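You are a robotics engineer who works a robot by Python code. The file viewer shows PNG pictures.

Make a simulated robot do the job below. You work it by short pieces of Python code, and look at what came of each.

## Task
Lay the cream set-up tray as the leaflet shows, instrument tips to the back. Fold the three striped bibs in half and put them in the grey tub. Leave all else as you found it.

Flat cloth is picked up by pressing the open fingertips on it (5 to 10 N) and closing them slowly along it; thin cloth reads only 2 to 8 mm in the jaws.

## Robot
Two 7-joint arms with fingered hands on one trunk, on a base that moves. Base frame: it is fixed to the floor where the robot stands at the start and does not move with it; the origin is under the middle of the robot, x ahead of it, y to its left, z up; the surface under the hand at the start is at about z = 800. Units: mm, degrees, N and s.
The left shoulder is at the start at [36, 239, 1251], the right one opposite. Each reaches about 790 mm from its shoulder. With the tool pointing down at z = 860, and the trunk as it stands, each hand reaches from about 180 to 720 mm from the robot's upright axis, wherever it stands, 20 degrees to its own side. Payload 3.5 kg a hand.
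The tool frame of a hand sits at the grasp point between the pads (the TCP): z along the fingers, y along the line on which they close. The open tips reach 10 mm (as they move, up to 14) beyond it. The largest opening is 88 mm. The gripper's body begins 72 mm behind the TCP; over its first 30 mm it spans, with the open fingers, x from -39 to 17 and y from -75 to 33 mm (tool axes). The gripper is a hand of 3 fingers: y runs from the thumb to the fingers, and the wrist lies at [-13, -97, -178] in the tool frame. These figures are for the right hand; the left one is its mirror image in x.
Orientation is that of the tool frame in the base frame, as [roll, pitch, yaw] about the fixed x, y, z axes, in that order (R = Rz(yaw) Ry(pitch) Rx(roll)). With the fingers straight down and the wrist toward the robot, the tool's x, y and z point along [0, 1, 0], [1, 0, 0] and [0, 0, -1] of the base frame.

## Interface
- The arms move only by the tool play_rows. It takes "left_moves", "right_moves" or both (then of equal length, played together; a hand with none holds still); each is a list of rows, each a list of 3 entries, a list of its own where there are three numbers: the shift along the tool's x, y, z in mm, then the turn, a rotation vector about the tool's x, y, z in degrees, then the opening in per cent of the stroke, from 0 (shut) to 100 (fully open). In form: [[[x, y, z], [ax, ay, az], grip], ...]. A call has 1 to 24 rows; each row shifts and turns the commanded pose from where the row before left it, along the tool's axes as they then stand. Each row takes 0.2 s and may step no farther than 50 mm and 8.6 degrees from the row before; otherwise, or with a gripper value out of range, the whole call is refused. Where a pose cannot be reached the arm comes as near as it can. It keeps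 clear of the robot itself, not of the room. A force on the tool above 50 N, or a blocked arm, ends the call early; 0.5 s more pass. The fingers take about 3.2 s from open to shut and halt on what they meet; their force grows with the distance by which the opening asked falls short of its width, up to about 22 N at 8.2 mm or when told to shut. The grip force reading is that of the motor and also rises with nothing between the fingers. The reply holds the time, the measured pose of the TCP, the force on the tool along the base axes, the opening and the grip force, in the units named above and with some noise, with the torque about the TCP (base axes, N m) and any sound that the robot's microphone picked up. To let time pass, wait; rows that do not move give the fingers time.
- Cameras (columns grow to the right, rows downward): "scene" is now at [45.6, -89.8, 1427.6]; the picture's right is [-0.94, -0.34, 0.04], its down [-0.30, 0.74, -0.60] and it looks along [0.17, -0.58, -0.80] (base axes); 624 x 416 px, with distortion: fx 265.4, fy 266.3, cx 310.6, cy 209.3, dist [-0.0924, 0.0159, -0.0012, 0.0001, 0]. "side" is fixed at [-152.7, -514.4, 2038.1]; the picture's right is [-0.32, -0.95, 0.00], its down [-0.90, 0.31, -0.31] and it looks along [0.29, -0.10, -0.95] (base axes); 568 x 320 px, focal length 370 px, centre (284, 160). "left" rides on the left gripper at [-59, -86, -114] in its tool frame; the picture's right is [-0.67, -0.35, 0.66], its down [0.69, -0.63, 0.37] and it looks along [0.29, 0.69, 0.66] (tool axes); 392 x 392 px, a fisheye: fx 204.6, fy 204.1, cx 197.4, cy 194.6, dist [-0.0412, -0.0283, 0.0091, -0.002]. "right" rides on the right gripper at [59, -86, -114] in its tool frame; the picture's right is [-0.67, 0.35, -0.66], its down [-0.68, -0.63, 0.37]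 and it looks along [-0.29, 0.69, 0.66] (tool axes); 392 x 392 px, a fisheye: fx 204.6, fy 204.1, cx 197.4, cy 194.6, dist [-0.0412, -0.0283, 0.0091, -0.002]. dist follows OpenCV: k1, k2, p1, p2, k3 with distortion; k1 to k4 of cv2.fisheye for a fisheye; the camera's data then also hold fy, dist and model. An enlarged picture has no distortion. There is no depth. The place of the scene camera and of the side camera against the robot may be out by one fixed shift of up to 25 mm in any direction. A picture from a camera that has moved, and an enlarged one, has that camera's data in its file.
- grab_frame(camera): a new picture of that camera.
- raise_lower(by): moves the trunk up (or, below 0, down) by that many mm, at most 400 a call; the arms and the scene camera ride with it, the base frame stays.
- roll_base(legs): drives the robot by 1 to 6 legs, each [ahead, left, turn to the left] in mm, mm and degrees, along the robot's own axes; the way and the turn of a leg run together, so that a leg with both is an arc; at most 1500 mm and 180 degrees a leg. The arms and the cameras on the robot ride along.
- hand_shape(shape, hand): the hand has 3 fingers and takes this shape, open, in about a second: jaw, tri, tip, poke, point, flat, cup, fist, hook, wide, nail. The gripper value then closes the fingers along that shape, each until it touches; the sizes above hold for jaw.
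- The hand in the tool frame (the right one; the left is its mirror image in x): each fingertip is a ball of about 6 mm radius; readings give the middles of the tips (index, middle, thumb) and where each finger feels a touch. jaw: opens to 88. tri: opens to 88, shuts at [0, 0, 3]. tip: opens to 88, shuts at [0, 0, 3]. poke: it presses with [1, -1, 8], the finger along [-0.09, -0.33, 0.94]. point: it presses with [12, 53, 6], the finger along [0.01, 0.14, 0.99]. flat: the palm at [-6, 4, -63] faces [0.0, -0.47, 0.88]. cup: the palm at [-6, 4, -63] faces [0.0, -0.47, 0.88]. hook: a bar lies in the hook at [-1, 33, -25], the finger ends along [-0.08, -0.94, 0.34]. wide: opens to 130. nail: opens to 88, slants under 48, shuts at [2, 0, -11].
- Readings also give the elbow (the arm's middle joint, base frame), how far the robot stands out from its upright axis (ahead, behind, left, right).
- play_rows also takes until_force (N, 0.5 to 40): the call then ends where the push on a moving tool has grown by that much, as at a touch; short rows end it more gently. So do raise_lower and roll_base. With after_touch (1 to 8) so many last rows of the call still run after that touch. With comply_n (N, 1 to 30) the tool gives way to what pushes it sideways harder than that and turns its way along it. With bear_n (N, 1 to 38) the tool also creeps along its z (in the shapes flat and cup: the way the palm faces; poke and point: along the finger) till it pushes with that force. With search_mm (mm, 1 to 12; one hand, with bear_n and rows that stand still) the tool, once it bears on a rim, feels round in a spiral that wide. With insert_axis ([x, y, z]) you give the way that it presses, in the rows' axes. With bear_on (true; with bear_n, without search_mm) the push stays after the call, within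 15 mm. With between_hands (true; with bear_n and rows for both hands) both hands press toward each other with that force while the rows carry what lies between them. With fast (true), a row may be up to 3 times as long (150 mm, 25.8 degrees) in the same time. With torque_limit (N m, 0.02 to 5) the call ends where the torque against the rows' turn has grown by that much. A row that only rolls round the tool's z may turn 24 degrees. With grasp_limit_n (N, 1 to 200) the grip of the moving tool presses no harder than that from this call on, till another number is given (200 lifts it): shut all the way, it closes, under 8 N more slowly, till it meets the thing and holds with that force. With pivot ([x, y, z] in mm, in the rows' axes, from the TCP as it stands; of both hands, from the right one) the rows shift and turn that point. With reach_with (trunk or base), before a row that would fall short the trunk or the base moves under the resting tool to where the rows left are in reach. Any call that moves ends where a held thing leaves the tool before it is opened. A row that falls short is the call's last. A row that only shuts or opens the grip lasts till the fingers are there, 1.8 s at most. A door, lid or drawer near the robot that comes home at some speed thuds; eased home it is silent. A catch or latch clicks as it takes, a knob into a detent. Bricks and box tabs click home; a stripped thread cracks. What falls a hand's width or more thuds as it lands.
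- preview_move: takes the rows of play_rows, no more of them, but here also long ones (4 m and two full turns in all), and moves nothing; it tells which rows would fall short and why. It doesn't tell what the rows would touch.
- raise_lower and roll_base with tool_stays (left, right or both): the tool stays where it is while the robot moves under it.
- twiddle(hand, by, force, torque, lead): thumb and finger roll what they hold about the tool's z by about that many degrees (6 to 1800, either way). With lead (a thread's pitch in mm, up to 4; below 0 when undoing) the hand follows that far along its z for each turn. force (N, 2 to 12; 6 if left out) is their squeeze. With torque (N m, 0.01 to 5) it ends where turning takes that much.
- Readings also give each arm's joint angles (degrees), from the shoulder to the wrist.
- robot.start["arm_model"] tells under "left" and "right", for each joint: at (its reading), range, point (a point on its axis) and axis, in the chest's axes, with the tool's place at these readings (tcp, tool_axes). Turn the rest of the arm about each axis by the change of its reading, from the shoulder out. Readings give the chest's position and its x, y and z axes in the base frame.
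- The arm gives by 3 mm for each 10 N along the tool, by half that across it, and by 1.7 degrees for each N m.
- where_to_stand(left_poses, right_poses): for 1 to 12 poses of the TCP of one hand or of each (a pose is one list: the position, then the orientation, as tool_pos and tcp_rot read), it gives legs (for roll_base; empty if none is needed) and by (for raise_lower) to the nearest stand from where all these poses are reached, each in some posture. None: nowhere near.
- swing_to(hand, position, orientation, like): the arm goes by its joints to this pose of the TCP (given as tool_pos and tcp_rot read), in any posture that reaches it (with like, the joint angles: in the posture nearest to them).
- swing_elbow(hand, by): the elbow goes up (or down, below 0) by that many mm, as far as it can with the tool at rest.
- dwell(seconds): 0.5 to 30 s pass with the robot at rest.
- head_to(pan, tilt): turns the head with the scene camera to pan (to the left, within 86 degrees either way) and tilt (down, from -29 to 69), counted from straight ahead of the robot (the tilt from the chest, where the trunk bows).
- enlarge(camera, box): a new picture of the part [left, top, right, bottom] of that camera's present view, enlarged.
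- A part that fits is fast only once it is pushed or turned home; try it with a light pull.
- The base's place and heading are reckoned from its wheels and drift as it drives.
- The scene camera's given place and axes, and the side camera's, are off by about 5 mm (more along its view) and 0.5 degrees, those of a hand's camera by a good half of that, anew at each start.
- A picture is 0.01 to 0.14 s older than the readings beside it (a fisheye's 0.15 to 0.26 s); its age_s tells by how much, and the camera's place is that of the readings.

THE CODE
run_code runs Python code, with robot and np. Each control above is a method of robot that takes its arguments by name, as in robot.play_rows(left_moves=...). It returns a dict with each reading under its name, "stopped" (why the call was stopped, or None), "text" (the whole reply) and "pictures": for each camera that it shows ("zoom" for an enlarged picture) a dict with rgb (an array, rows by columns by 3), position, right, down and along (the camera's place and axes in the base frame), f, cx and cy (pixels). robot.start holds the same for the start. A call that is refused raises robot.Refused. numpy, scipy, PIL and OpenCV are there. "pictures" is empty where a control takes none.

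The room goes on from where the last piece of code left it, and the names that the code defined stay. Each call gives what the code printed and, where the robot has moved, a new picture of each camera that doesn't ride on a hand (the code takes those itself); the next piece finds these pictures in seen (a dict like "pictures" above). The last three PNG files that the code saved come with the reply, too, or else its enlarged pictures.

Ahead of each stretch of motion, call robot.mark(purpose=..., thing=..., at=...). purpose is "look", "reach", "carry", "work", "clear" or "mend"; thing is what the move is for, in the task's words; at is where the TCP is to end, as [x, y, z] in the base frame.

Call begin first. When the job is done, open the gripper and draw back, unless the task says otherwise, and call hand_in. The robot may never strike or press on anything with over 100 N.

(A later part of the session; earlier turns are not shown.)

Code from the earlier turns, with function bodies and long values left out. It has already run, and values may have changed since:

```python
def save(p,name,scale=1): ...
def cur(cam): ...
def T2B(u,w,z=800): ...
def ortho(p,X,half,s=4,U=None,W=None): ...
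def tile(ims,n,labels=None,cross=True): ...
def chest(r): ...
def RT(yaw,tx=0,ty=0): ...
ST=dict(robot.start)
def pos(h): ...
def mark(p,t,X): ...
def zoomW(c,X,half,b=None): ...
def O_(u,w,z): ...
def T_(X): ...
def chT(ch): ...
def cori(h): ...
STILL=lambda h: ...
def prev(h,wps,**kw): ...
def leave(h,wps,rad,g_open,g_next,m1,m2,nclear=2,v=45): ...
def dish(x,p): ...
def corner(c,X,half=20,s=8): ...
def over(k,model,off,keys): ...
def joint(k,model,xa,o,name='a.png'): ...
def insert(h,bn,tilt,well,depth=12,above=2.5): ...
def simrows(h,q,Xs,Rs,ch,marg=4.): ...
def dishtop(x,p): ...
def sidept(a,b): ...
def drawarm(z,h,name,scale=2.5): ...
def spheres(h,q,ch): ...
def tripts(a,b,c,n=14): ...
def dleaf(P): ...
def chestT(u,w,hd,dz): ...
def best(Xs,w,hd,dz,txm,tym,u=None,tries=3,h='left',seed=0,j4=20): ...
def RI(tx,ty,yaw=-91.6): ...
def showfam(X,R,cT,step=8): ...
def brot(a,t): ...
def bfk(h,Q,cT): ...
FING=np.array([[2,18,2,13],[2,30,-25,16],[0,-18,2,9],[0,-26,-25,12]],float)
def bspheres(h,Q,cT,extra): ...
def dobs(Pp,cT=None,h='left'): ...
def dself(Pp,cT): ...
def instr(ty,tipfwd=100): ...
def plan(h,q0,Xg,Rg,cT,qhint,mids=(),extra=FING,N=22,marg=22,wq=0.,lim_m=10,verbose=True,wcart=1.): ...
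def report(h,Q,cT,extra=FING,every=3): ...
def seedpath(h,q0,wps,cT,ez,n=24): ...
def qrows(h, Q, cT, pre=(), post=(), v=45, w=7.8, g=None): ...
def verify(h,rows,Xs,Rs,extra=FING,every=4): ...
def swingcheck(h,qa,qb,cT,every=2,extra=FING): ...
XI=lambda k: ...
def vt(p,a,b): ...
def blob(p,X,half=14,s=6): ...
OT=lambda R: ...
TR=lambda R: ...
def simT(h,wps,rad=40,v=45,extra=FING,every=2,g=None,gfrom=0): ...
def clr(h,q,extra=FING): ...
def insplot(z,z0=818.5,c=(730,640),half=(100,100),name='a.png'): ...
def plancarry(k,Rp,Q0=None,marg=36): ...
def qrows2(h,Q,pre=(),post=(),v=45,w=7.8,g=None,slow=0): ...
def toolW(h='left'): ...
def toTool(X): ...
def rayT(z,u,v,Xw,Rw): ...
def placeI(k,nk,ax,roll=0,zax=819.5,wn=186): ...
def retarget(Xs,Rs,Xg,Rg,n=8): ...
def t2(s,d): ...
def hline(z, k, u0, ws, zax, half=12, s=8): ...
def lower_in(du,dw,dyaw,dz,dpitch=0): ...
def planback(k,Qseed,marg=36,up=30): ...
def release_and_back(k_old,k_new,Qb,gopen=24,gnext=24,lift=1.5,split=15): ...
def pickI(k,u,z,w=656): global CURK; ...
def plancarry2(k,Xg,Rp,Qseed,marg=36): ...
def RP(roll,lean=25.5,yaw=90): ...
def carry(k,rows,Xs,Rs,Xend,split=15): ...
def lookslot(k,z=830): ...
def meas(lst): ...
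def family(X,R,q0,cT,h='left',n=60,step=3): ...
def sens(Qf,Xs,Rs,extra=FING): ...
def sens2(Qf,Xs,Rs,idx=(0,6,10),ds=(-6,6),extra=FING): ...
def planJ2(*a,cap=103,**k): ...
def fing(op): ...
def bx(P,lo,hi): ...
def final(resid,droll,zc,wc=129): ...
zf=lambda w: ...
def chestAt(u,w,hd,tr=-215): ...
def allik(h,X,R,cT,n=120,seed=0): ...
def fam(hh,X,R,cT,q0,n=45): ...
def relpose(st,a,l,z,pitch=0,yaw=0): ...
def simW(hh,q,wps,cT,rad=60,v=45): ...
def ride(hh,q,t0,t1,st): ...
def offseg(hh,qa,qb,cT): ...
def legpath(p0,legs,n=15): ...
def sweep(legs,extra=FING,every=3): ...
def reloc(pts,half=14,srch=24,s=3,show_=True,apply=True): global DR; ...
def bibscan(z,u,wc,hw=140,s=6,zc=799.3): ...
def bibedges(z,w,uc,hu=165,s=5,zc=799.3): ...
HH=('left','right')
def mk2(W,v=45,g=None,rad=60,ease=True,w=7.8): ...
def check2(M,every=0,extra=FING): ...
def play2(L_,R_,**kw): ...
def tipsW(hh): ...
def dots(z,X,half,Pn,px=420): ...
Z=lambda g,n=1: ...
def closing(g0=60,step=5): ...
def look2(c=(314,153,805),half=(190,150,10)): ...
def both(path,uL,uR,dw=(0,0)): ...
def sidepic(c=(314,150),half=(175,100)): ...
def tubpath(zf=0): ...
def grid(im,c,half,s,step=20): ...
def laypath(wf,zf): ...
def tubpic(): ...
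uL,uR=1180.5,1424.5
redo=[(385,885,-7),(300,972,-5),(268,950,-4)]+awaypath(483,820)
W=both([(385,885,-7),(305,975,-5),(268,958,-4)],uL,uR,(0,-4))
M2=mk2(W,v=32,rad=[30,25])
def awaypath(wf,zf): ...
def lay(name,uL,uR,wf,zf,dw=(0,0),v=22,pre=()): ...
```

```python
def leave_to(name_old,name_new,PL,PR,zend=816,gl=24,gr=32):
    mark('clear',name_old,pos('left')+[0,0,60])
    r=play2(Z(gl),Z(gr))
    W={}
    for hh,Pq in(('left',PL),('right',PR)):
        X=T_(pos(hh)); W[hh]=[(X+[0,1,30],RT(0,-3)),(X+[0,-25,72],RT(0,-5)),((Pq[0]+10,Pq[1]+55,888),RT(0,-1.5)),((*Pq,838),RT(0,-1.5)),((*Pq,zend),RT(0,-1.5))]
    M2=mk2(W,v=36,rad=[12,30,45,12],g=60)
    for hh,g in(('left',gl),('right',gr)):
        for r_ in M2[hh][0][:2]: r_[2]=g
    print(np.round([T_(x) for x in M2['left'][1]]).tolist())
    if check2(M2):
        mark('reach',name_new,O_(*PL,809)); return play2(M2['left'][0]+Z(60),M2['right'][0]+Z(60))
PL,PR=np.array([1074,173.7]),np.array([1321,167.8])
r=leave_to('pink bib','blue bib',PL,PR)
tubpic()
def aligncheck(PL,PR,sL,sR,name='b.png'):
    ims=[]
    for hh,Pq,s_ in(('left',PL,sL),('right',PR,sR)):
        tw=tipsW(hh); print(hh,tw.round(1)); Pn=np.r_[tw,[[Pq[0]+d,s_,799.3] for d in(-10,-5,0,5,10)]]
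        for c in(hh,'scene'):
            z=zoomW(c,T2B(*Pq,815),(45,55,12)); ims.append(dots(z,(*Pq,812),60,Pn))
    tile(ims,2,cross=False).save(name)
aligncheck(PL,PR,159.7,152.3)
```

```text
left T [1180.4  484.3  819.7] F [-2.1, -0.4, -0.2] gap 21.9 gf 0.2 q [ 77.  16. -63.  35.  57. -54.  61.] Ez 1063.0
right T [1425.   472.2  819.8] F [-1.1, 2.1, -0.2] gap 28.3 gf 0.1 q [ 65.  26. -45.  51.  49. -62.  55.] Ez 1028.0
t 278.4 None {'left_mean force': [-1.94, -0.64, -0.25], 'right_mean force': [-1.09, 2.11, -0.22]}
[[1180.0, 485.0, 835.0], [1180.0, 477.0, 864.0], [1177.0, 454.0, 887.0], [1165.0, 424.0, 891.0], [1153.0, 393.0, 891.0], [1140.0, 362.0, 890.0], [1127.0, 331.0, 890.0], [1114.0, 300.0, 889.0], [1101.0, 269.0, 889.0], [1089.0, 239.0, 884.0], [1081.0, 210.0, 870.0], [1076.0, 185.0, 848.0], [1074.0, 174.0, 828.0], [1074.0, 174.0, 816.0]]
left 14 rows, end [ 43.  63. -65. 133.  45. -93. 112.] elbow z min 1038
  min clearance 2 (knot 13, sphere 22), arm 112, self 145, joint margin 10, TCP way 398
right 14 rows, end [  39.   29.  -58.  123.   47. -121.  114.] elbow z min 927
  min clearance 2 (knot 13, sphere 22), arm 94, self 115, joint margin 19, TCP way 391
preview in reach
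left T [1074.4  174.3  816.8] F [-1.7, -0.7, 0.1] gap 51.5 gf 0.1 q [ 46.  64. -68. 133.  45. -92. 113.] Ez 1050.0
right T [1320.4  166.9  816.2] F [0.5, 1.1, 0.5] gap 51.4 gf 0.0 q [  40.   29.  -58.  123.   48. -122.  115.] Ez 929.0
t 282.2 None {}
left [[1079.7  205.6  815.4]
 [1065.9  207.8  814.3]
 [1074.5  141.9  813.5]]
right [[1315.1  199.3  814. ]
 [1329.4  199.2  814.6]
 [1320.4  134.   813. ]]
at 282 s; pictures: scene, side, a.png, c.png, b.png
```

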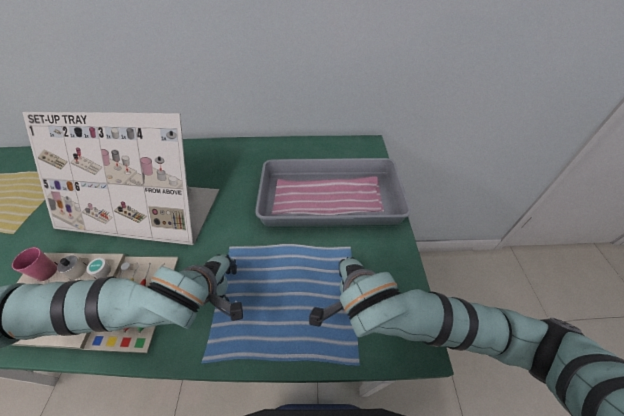

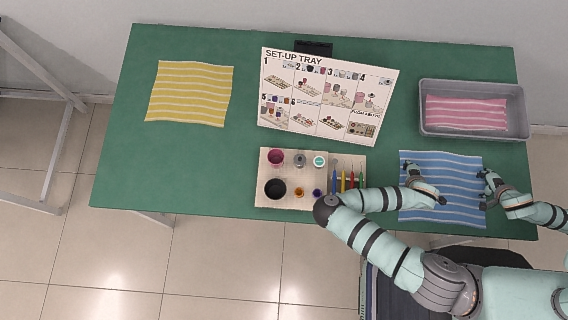

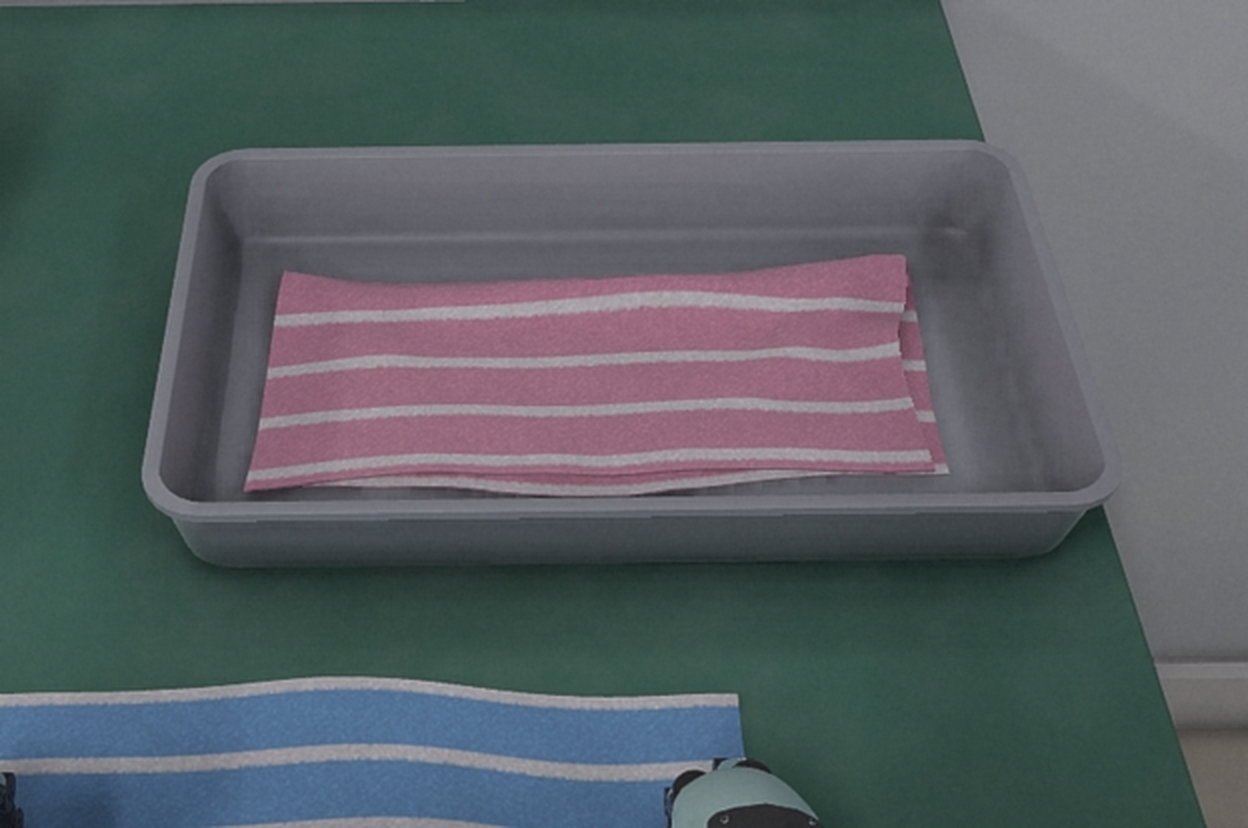

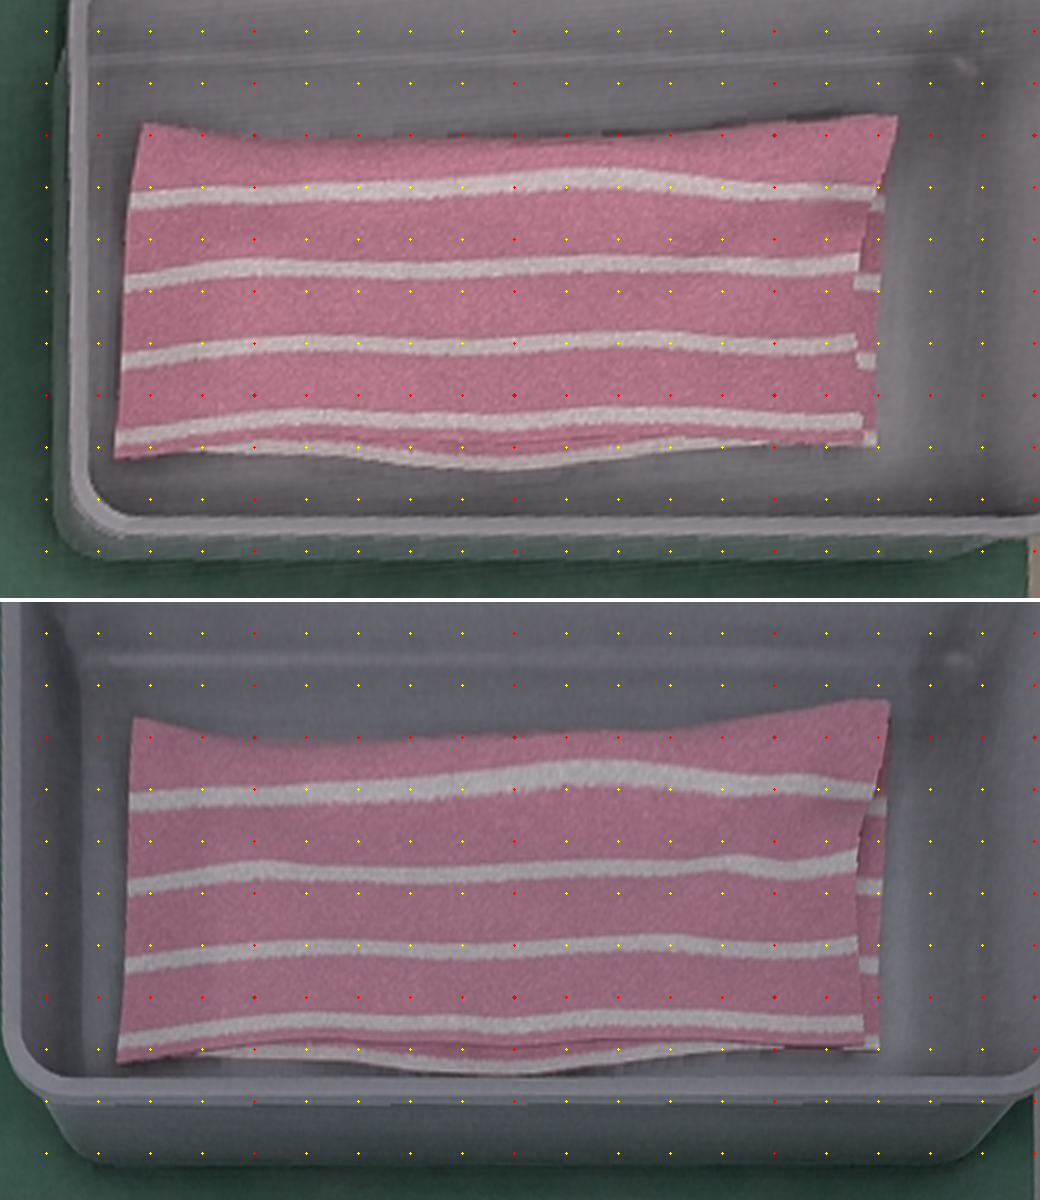

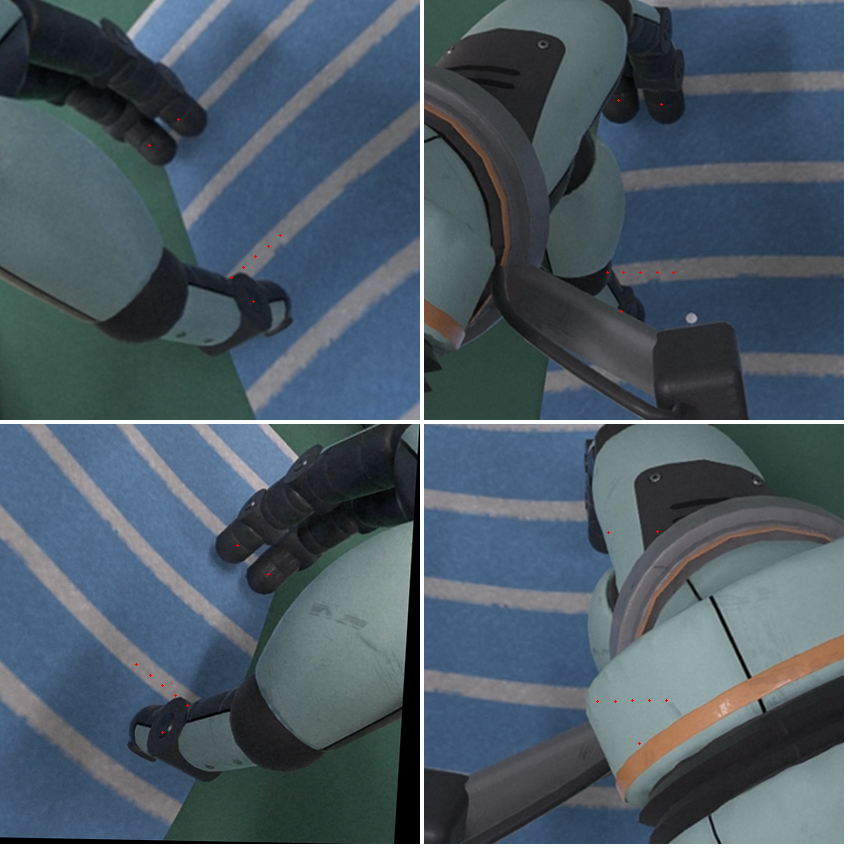

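```python
import inspect
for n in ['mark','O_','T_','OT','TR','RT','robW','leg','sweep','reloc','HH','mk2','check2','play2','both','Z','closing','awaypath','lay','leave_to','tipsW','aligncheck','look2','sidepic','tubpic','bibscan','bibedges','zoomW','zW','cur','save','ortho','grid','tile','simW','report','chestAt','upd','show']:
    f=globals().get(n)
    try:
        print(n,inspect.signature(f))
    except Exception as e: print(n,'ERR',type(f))
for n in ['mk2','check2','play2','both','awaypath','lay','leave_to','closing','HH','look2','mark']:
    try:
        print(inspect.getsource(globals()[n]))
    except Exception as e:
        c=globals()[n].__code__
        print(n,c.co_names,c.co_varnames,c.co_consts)
print(T_(pos('left')),T_(pos('right')))
```

```text
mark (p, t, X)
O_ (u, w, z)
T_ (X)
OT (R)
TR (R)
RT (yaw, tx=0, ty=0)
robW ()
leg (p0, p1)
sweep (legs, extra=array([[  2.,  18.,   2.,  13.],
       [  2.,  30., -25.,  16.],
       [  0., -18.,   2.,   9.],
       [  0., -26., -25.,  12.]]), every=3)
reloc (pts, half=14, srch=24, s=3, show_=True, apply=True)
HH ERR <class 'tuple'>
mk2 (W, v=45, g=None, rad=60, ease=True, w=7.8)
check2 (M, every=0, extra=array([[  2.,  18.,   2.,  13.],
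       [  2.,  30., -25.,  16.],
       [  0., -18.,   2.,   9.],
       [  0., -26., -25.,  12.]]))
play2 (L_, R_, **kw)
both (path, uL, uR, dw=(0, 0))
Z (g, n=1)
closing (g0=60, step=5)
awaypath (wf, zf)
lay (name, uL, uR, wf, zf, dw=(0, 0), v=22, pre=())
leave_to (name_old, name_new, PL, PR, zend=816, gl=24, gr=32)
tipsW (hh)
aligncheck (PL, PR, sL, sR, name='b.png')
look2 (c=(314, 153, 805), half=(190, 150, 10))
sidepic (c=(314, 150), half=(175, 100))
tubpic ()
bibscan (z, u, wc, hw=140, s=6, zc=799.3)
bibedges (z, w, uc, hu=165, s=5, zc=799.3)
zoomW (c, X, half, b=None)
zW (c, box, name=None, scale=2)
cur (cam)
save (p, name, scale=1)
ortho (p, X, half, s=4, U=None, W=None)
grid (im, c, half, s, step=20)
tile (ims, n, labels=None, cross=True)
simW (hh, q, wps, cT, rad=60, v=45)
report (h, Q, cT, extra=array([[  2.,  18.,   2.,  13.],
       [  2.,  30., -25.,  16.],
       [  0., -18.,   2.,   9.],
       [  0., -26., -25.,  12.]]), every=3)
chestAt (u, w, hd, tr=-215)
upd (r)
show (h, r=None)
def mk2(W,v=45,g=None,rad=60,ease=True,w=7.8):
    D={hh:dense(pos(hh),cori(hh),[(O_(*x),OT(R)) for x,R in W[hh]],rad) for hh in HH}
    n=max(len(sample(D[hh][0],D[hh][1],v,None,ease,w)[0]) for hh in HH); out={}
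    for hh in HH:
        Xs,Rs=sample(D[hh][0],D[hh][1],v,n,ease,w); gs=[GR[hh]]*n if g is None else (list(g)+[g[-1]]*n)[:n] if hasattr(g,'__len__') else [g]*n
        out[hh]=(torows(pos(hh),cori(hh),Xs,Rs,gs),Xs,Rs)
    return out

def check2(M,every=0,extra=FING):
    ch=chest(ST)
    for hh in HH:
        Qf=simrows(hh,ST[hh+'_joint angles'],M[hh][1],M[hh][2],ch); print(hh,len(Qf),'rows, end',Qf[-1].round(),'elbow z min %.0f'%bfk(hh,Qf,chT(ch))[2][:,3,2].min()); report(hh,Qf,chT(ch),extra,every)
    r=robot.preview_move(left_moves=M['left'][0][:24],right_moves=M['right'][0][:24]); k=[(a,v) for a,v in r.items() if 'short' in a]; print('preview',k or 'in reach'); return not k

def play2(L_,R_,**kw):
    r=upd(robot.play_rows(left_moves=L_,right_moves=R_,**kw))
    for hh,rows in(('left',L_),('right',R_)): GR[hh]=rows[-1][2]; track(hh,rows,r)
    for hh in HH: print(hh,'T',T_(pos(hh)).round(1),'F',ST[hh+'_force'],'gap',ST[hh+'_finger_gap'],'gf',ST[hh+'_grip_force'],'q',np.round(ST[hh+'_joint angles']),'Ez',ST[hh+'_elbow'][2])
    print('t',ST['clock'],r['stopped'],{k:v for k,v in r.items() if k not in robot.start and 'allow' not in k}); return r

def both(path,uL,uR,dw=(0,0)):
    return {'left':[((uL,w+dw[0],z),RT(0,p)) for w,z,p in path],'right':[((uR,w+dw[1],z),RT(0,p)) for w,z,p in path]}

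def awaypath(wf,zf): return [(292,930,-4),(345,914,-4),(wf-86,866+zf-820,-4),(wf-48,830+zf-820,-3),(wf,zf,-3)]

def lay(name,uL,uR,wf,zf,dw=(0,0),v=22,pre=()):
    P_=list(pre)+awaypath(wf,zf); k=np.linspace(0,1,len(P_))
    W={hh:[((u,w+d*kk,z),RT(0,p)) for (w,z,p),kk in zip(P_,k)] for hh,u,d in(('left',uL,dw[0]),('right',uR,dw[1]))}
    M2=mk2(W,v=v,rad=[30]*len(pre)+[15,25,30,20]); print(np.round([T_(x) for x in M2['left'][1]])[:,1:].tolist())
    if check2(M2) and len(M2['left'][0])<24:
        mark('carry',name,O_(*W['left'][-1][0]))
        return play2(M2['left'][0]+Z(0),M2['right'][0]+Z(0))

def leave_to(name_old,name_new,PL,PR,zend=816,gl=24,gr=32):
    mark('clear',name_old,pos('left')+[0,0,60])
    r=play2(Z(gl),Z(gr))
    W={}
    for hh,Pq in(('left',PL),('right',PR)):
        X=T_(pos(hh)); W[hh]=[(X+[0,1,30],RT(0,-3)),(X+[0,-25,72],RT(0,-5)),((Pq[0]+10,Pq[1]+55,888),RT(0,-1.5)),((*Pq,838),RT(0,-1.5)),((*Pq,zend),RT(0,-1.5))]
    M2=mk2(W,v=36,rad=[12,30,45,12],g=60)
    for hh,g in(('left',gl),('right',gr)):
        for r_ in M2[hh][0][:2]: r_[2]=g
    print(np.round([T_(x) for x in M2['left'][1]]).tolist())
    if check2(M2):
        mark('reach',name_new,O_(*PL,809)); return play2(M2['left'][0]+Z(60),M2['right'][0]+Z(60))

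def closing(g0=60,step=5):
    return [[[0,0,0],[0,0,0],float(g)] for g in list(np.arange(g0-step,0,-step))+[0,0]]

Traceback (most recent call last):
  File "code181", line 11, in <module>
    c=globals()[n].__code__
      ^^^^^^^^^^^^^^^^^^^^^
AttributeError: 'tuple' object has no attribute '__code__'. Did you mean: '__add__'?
at 282 s; pictures: none, as the robot has not moved
```

```python
print(T_(pos('left')),T_(pos('right')),ST['left_force'],ST['right_force'])
p=cur('scene'); save(p,'a.png',2)
```

```text
[1074.44  174.31  816.79] [1320.35  166.93  816.19] [-1.7, -0.7, 0.1] [0.5, 1.1, 0.5]
at 282 s; pictures: a.png
```

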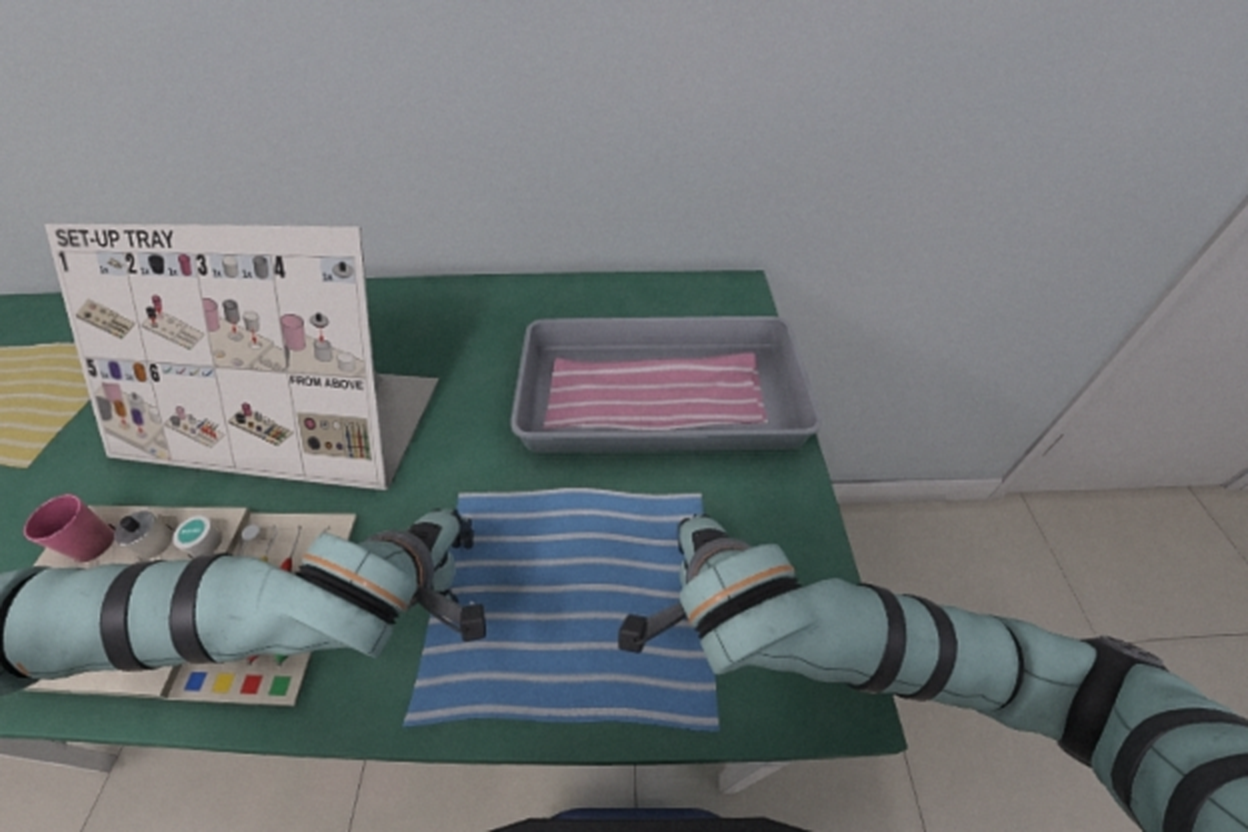

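```python
mark('work','blue striped bib',pos('left')+[0,0,-7])
rows=[[[0,0,4],[0,0,0],60]]+Z(60,3)
r=play2(rows,rows,bear_n=7)
for hh in HH: print(hh,{k:v for k,v in ST.items() if k.startswith(hh) and ('tip' in k or 'touch' in k)})
```

```text
left T [1074.1  174.4  810.1] F [-0.4, 0.5, 8.4] gap 51.5 gf 0.0 q [ 46.  63. -68. 132.  44. -90. 113.] Ez 1047.0
right T [1320.4  167.3  809.8] F [1.0, 1.8, 5.5] gap 50.7 gf 0.0 q [  39.   30.  -59.  122.   46. -120.  115.] Ez 929.0
t 283.1 None {'left_mean force': [-0.74, 0.31, 5.57], 'right_mean force': [1.1, 1.39, 4.21]}
left {'left_fingertips': [[-5.1, 31.3, 2.1], [8.7, 33.4, 3.2], [-0.2, -32.5, 2.6]], 'left_touch': [None, [7.4, 25.7, -0.2], [-3.0, -27.1, -11.0]]}
right {'right_fingertips': [[5.4, 32.3, 3.0], [-8.9, 32.3, 2.4], [-0.3, -32.6, 1.5]], 'right_touch': [[5.1, 22.5, 2.4], None, [1.3, -28.3, 1.5]]}
at 283 s; pictures: scene, side
```

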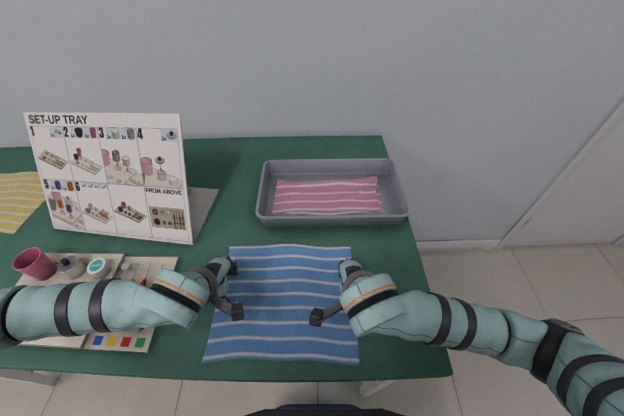

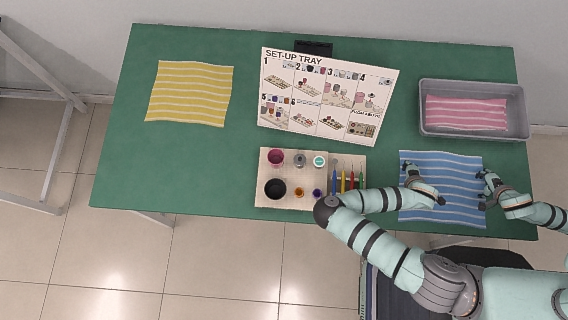

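```python
rows=Z(60,2)+closing()
r=play2(rows,rows,bear_n=7,grasp_limit_n=15)
for hh in HH: print(hh,{k:v for k,v in ST.items() if k.startswith(hh) and ('tip' in k or 'touch' in k)})
look2((1197,155,805),(190,150,10))
```

```text
left T [1074.4  175.1  809.7] F [-0.1, -3.1, 6.1] gap 8.6 gf 15.3 q [ 45.  63. -68. 132.  43. -90. 113.] Ez 1045.0
right T [1320.   168.7  808. ] F [2.3, 1.8, 7.3] gap 9.9 gf 15.3 q [  39.   30.  -60.  122.   45. -119.  114.] Ez 929.0
t 288.6 None {'left_mean force': [-0.8, -0.9, 6.72], 'right_mean force': [0.53, 1.26, 6.48]}
left {'left_fingertips': [[-4.7, 11.4, 3.1], [8.6, 6.5, 0.5], [-3.3, -1.7, -1.4]], 'left_touch': [None, [7.4, 25.7, -0.2], [-3.0, -27.1, -11.0]]}
right {'right_fingertips': [[4.1, 9.6, 2.1], [-10.4, 9.2, 1.9], [1.2, -4.1, 0.4]], 'right_touch': [[5.1, 22.5, 2.4], None, [1.3, -28.3, 1.5]]}
at 289 s; pictures: scene, side, a.png, b.png, c.png
```

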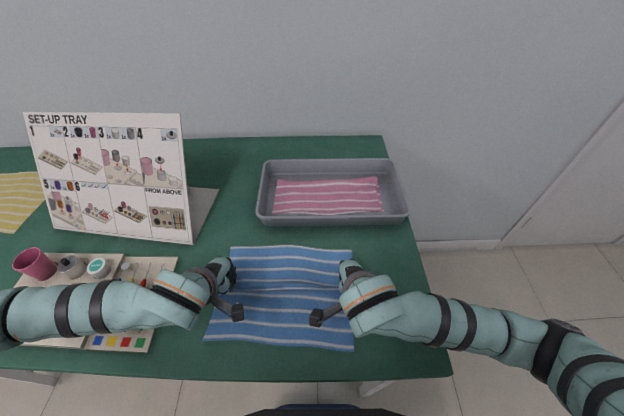

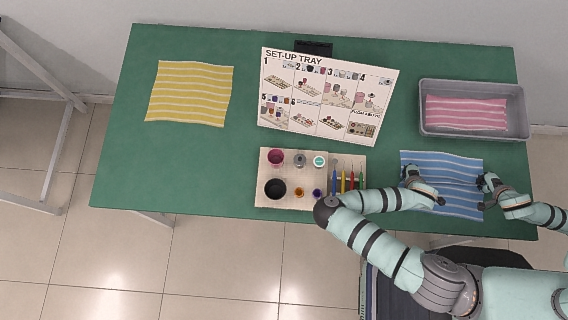

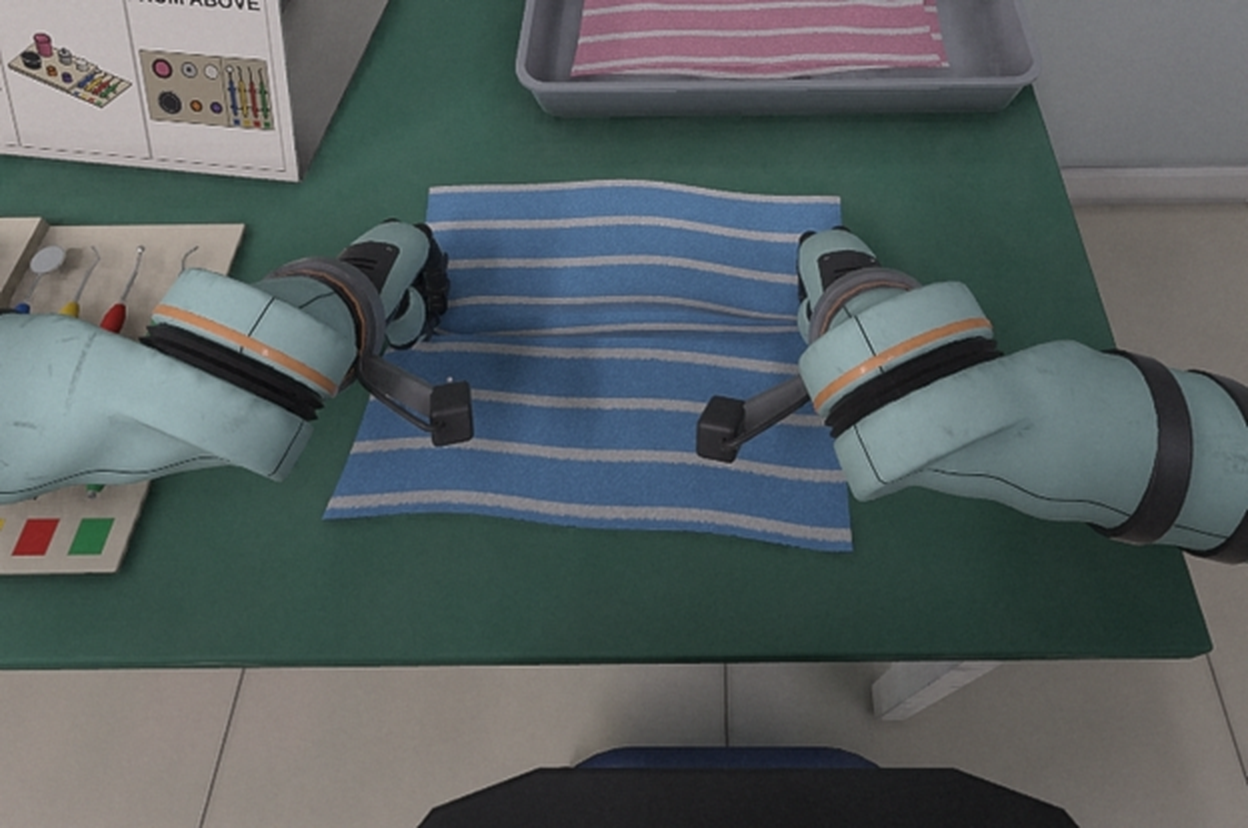

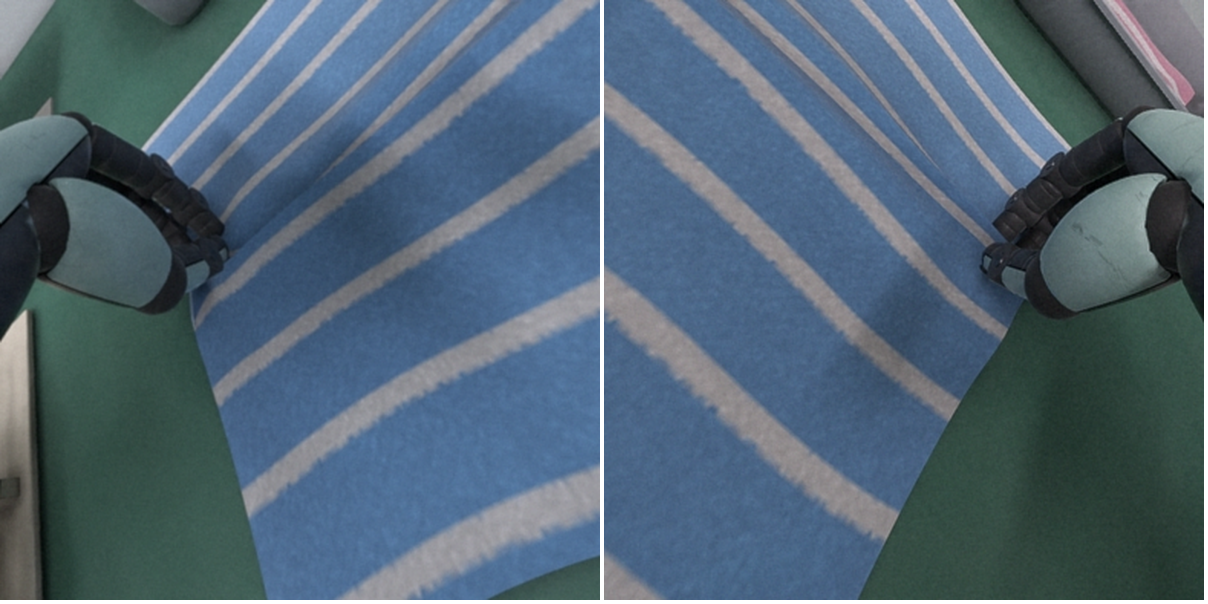

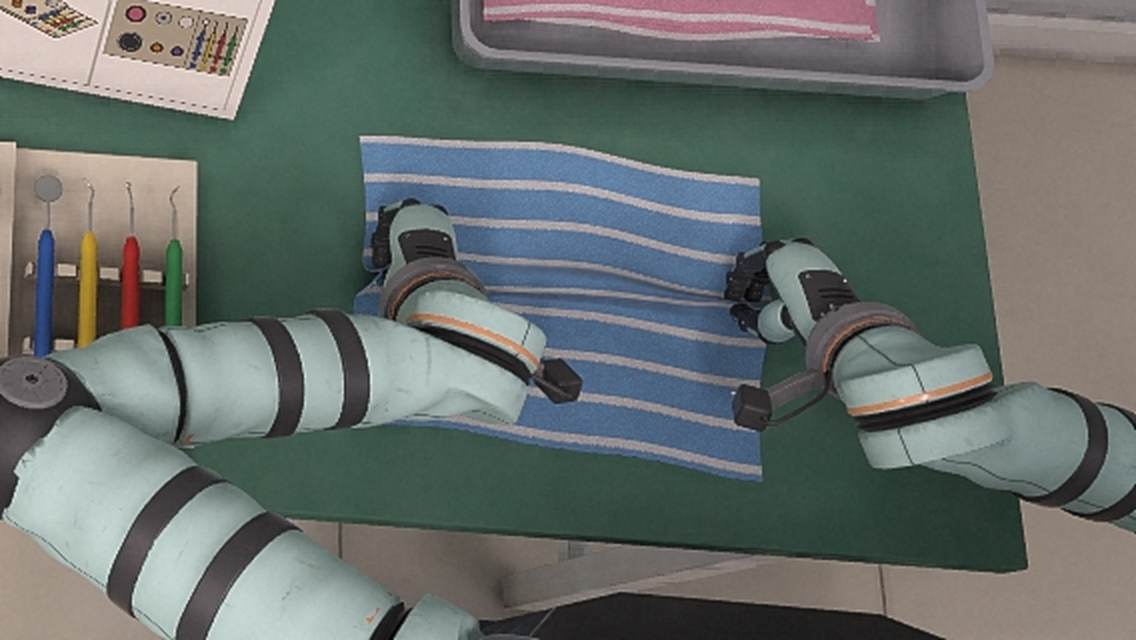

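```python
XL=T_(pos('left')); XR=T_(pos('right'))
W={'left':[((XL[0]-1,XL[1]-3,850),RT(0,-1.5)),((XL[0]-3,XL[1]-8,945),RT(0,-2)),((1176,255,958),RT(0,-4))],
   'right':[((XR[0]+1,XR[1]-3,850),RT(0,-1.5)),((XR[0]+3,XR[1]-6,945),RT(0,-2)),((1428,255,958),RT(0,-4))]}
M2=mk2(W,v=26,rad=[15,35])
print(np.round([T_(x) for x in M2['left'][1]]).tolist())
ok=check2(M2); print(ok,len(M2['left'][0]))
```

```text
[[1074.0, 174.0, 821.0], [1074.0, 173.0, 844.0], [1073.0, 171.0, 869.0], [1073.0, 170.0, 893.0], [1072.0, 169.0, 918.0], [1081.0, 175.0, 940.0], [1099.0, 190.0, 948.0], [1118.0, 206.0, 951.0], [1137.0, 222.0, 953.0], [1156.0, 238.0, 955.0], [1169.0, 249.0, 957.0], [1176.0, 255.0, 958.0]]
left 12 rows, end [  73.   48.  -62.  122.   77. -113.  120.] elbow z min 1048
  min clearance 7 (knot 0, sphere 22), arm 147, self 139, joint margin 1, TCP way 248
right 12 rows, end [  41.   33.  -21.  125.   71. -132.   93.] elbow z min 917
  min clearance 6 (knot 0, sphere 22), arm 87, self 119, joint margin 0, TCP way 253
preview in reach
True 12
at 289 s; pictures: scene, side
```

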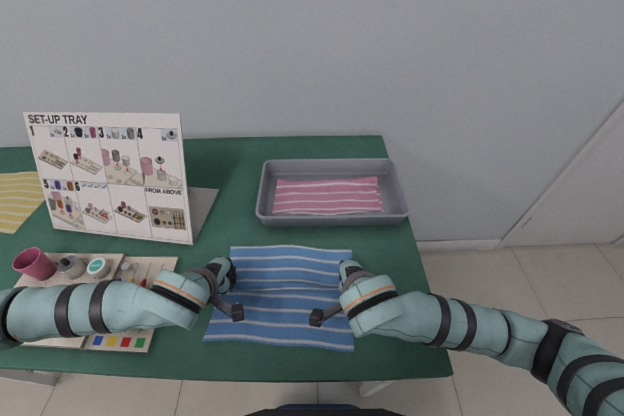

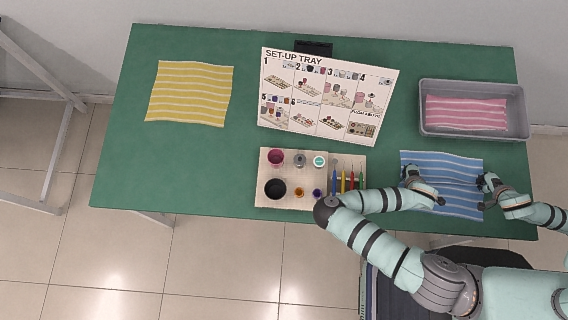

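```python
for p1,p2 in[(-5,-8),(-8,-12)]:
    W={'left':[((XL[0]-1,XL[1]-2,850),RT(0,-2)),((XL[0]-2,XL[1]-2,942),RT(0,p1)),((1177,262,956),RT(0,p2))],
       'right':[((XR[0]+1,XR[1]-2,850),RT(0,-2)),((XR[0]+2,XR[1]+0,942),RT(0,p1)),((1427,262,956),RT(0,p2))]}
    M2=mk2(W,v=26,rad=[15,35])
    ok=check2(M2); print(ok,len(M2['left'][0]))
    for hh in HH: print(simrows(hh,ST[hh+'_joint angles'],M2[hh][1],M2[hh][2],chest(ST))[::2].round())
```

```text
left 12 rows, end [  71.   47.  -62.  122.   71. -113.  120.] elbow z min 1047
  min clearance 7 (knot 0, sphere 22), arm 147, self 138, joint margin 1, TCP way 246
right 12 rows, end [  42.   39.  -27.  126.   65. -122.   93.] elbow z min 922
  min clearance 6 (knot 0, sphere 22), arm 95, self 119, joint margin 4, TCP way 251
preview in reach
True 12
[[  46.   63.  -67.  133.   46.  -92.  113.]
 [  50.   67.  -64.  139.   55.  -98.  116.]
 [  56.   70.  -60.  143.   64. -103.  118.]
 [  63.   64.  -59.  140.   71. -109.  121.]
 [  67.   55.  -61.  132.   72. -112.  122.]
 [  71.   49.  -62.  124.   71. -113.  121.]]
[[  40.   30.  -58.  123.   48. -121.  115.]
 [  40.   27.  -52.  129.   57. -135.  118.]
 [  41.   21.  -43.  133.   70. -154.  124.]
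 [  43.   25.  -37.  133.   74. -152.  119.]
 [  43.   33.  -32.  131.   68. -135.  105.]
 [  42.   38.  -28.  127.   65. -124.   95.]]
left 12 rows, end [  70.   47.  -62.  124.   65. -114.  121.] elbow z min 1047
  min clearance 7 (knot 0, sphere 22), arm 147, self 130, joint margin -0, TCP way 246
right 12 rows, end [  43.   44.  -31.  128.   59. -115.   95.] elbow z min 924
  min clearance 6 (knot 0, sphere 22), arm 98, self 119, joint margin 9, TCP way 251
preview in reach
True 12
[[  46.   63.  -67.  133.   46.  -92.  113.]
 [  50.   67.  -64.  139.   54.  -98.  116.]
 [  54.   70.  -60.  144.   61. -104.  119.]
 [  61.   64.  -60.  141.   66. -110.  122.]
 [  65.   55.  -61.  133.   67. -114.  123.]
 [  69.   48.  -62.  126.   66. -114.  122.]]
[[  40.   30.  -58.  123.   48. -121.  115.]
 [  40.   27.  -52.  129.   57. -135.  118.]
 [  41.   22.  -45.  134.   66. -151.  123.]
 [  43.   28.  -40.  135.   68. -147.  118.]
 [  44.   37.  -36.  133.   63. -130.  106.]
 [  43.   43.  -32.  129.   60. -118.   97.]]
at 289 s; pictures: scene, side
```

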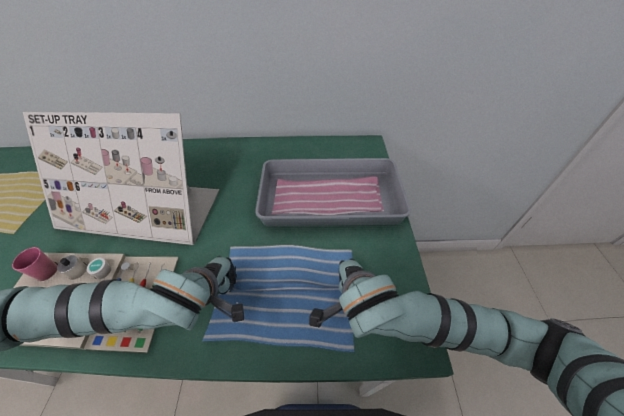

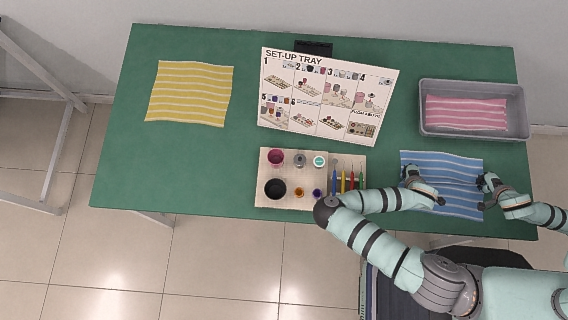

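```python
W={'left':[((XL[0]-1,XL[1]-2,850),RT(0,-2)),((XL[0]-2,XL[1]-2,942),RT(0,-5)),((1177,262,956),RT(0,-6))],
   'right':[((XR[0]+1,XR[1]-2,850),RT(0,-2)),((XR[0]+2,XR[1]+0,942),RT(0,-5)),((1427,262,956),RT(0,-6))]}
M2=mk2(W,v=24,rad=[15,35])
if check2(M2):
    mark('carry','blue striped bib',O_(1177,262,956))
    r=play2(M2['left'][0]+Z(0),M2['right'][0]+Z(0))
    look2((1302,262,890),(190,60,90))
```

```text
left 13 rows, end [  72.   47.  -62.  121.   73. -112.  119.] elbow z min 1047
  min clearance 6 (knot 0, sphere 22), arm 146, self 136, joint margin 0, TCP way 247
right 13 rows, end [  42.   37.  -25.  125.   68. -125.   93.] elbow z min 922
  min clearance 5 (knot 0, sphere 22), arm 92, self 119, joint margin 5, TCP way 253
preview in reach
left T [1075.9  175.7  923. ] F [-1.6, 0.5, -1.7] gap 0.0 gf 0.1 q [  56.   70.  -59.  144.   65. -103.  118.] Ez 1107.0
right T [1325.2  171.1  922.4] F [-0.1, 2.0, -1.1] gap 9.8 gf 15.2 q [  40.   20.  -42.  133.   72. -156.  124.] Ez 921.0
t 290.1 stopped in row 6 (left hand): the held thing left the tool; the commanded pose is now the measured one {'stopped in row 6 (left hand)': 'the held thing left the tool; the commanded pose is now the measured one'}
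at 292 s; pictures: scene, side, a.png, b.png, c.png
```

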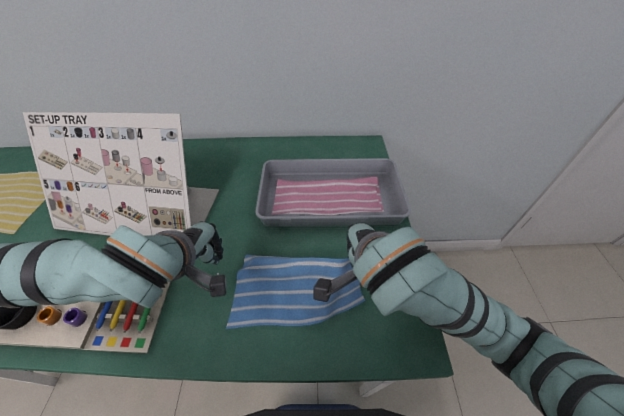

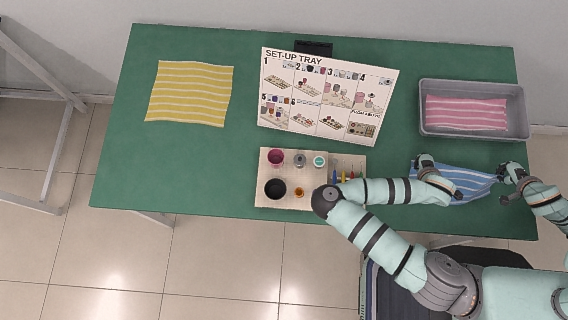

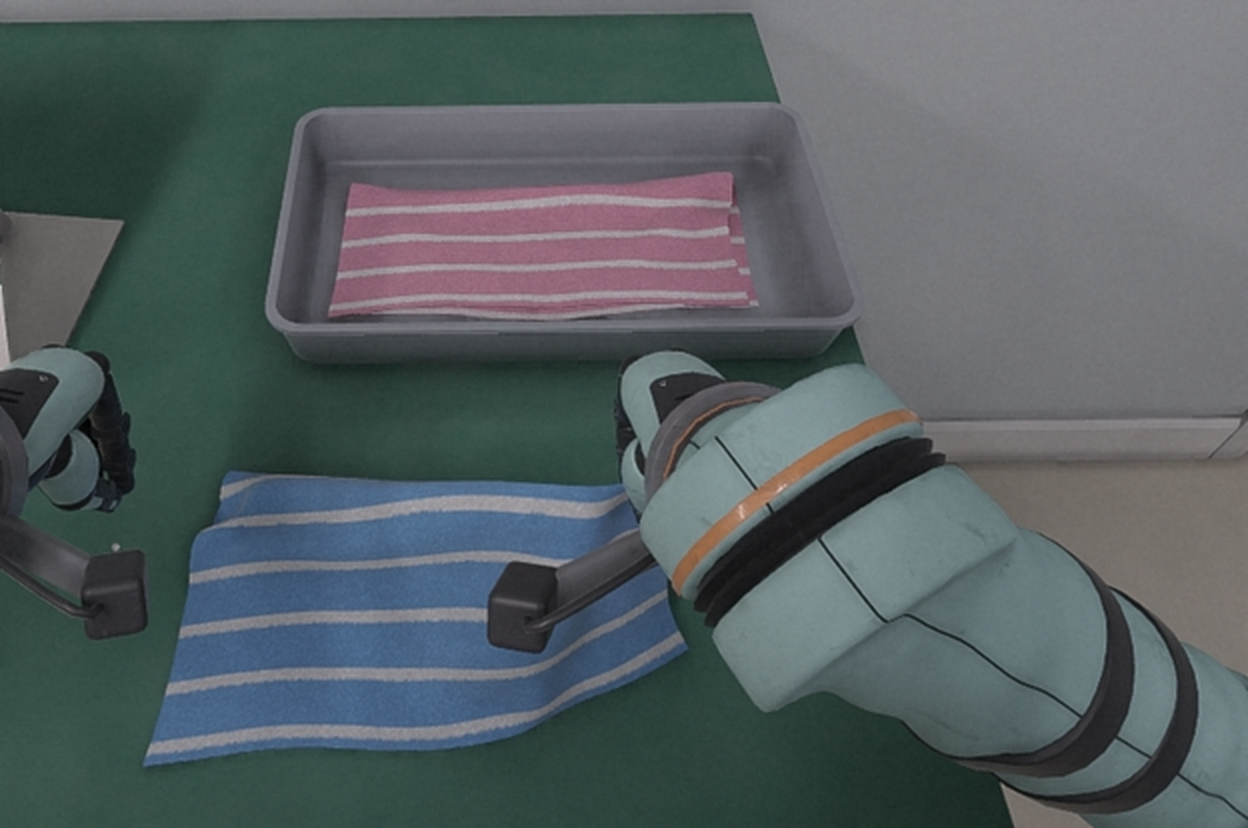

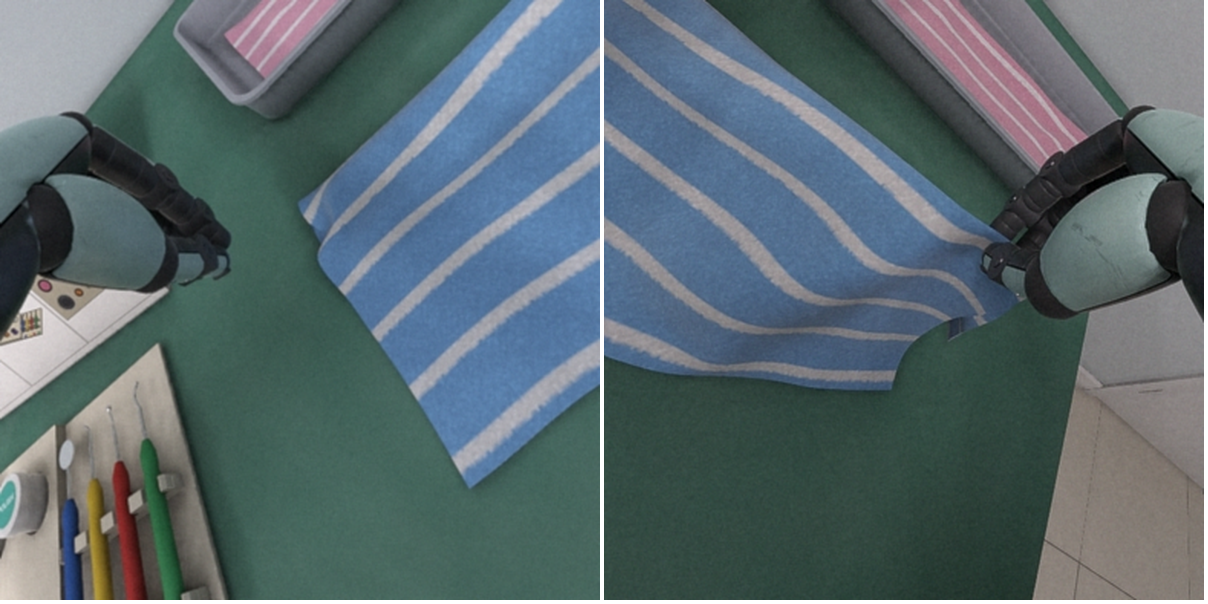

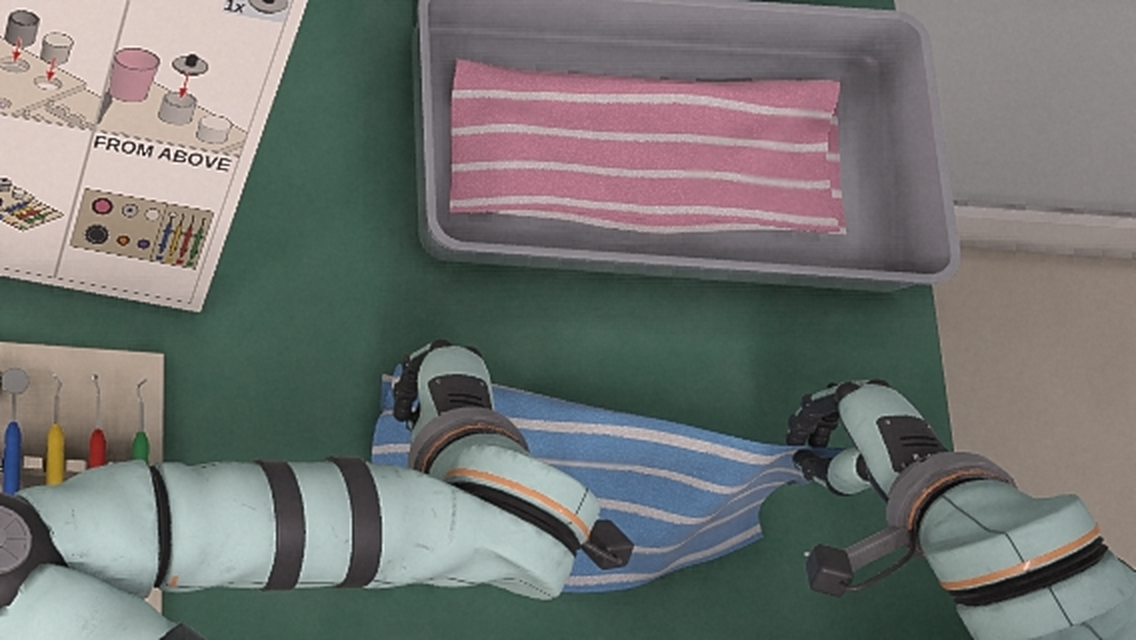

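```python
z1=zoomW('scene',T2B(1200,150,810),(150,110,20)); save(z1,'a.png',2)
z2=zoomW('left',T2B(1150,150,805),(70,100,10)); save(z2,'b.png',2)
tile([grid(ortho(z,T2B(1210,150,803),(160,120),3),(1210,150),(160,120),3) for z in(z1,zoomW('left',T2B(1200,150,805),(150,110,10)))],1,cross=False).save('c.png')
for hh in HH: print(hh,{k:v for k,v in ST.items() if k.startswith(hh) and ('tip' in k or 'touch' in k)})
```

```text
left {'left_fingertips': [[-5.6, 8.0, 4.2], [10.4, 4.4, 3.0], [-0.2, -1.3, 2.2]], 'left_touch': [None, [7.4, 25.7, -0.2], [-3.0, -27.1, -11.0]]}
right {'right_fingertips': [[4.1, 9.6, 2.1], [-10.4, 9.2, 1.9], [1.3, -2.6, -0.2]], 'right_touch': [[5.1, 22.5, 2.4], None, [1.3, -28.3, 1.5]]}
at 293 s; pictures: a.png, b.png, c.png
```

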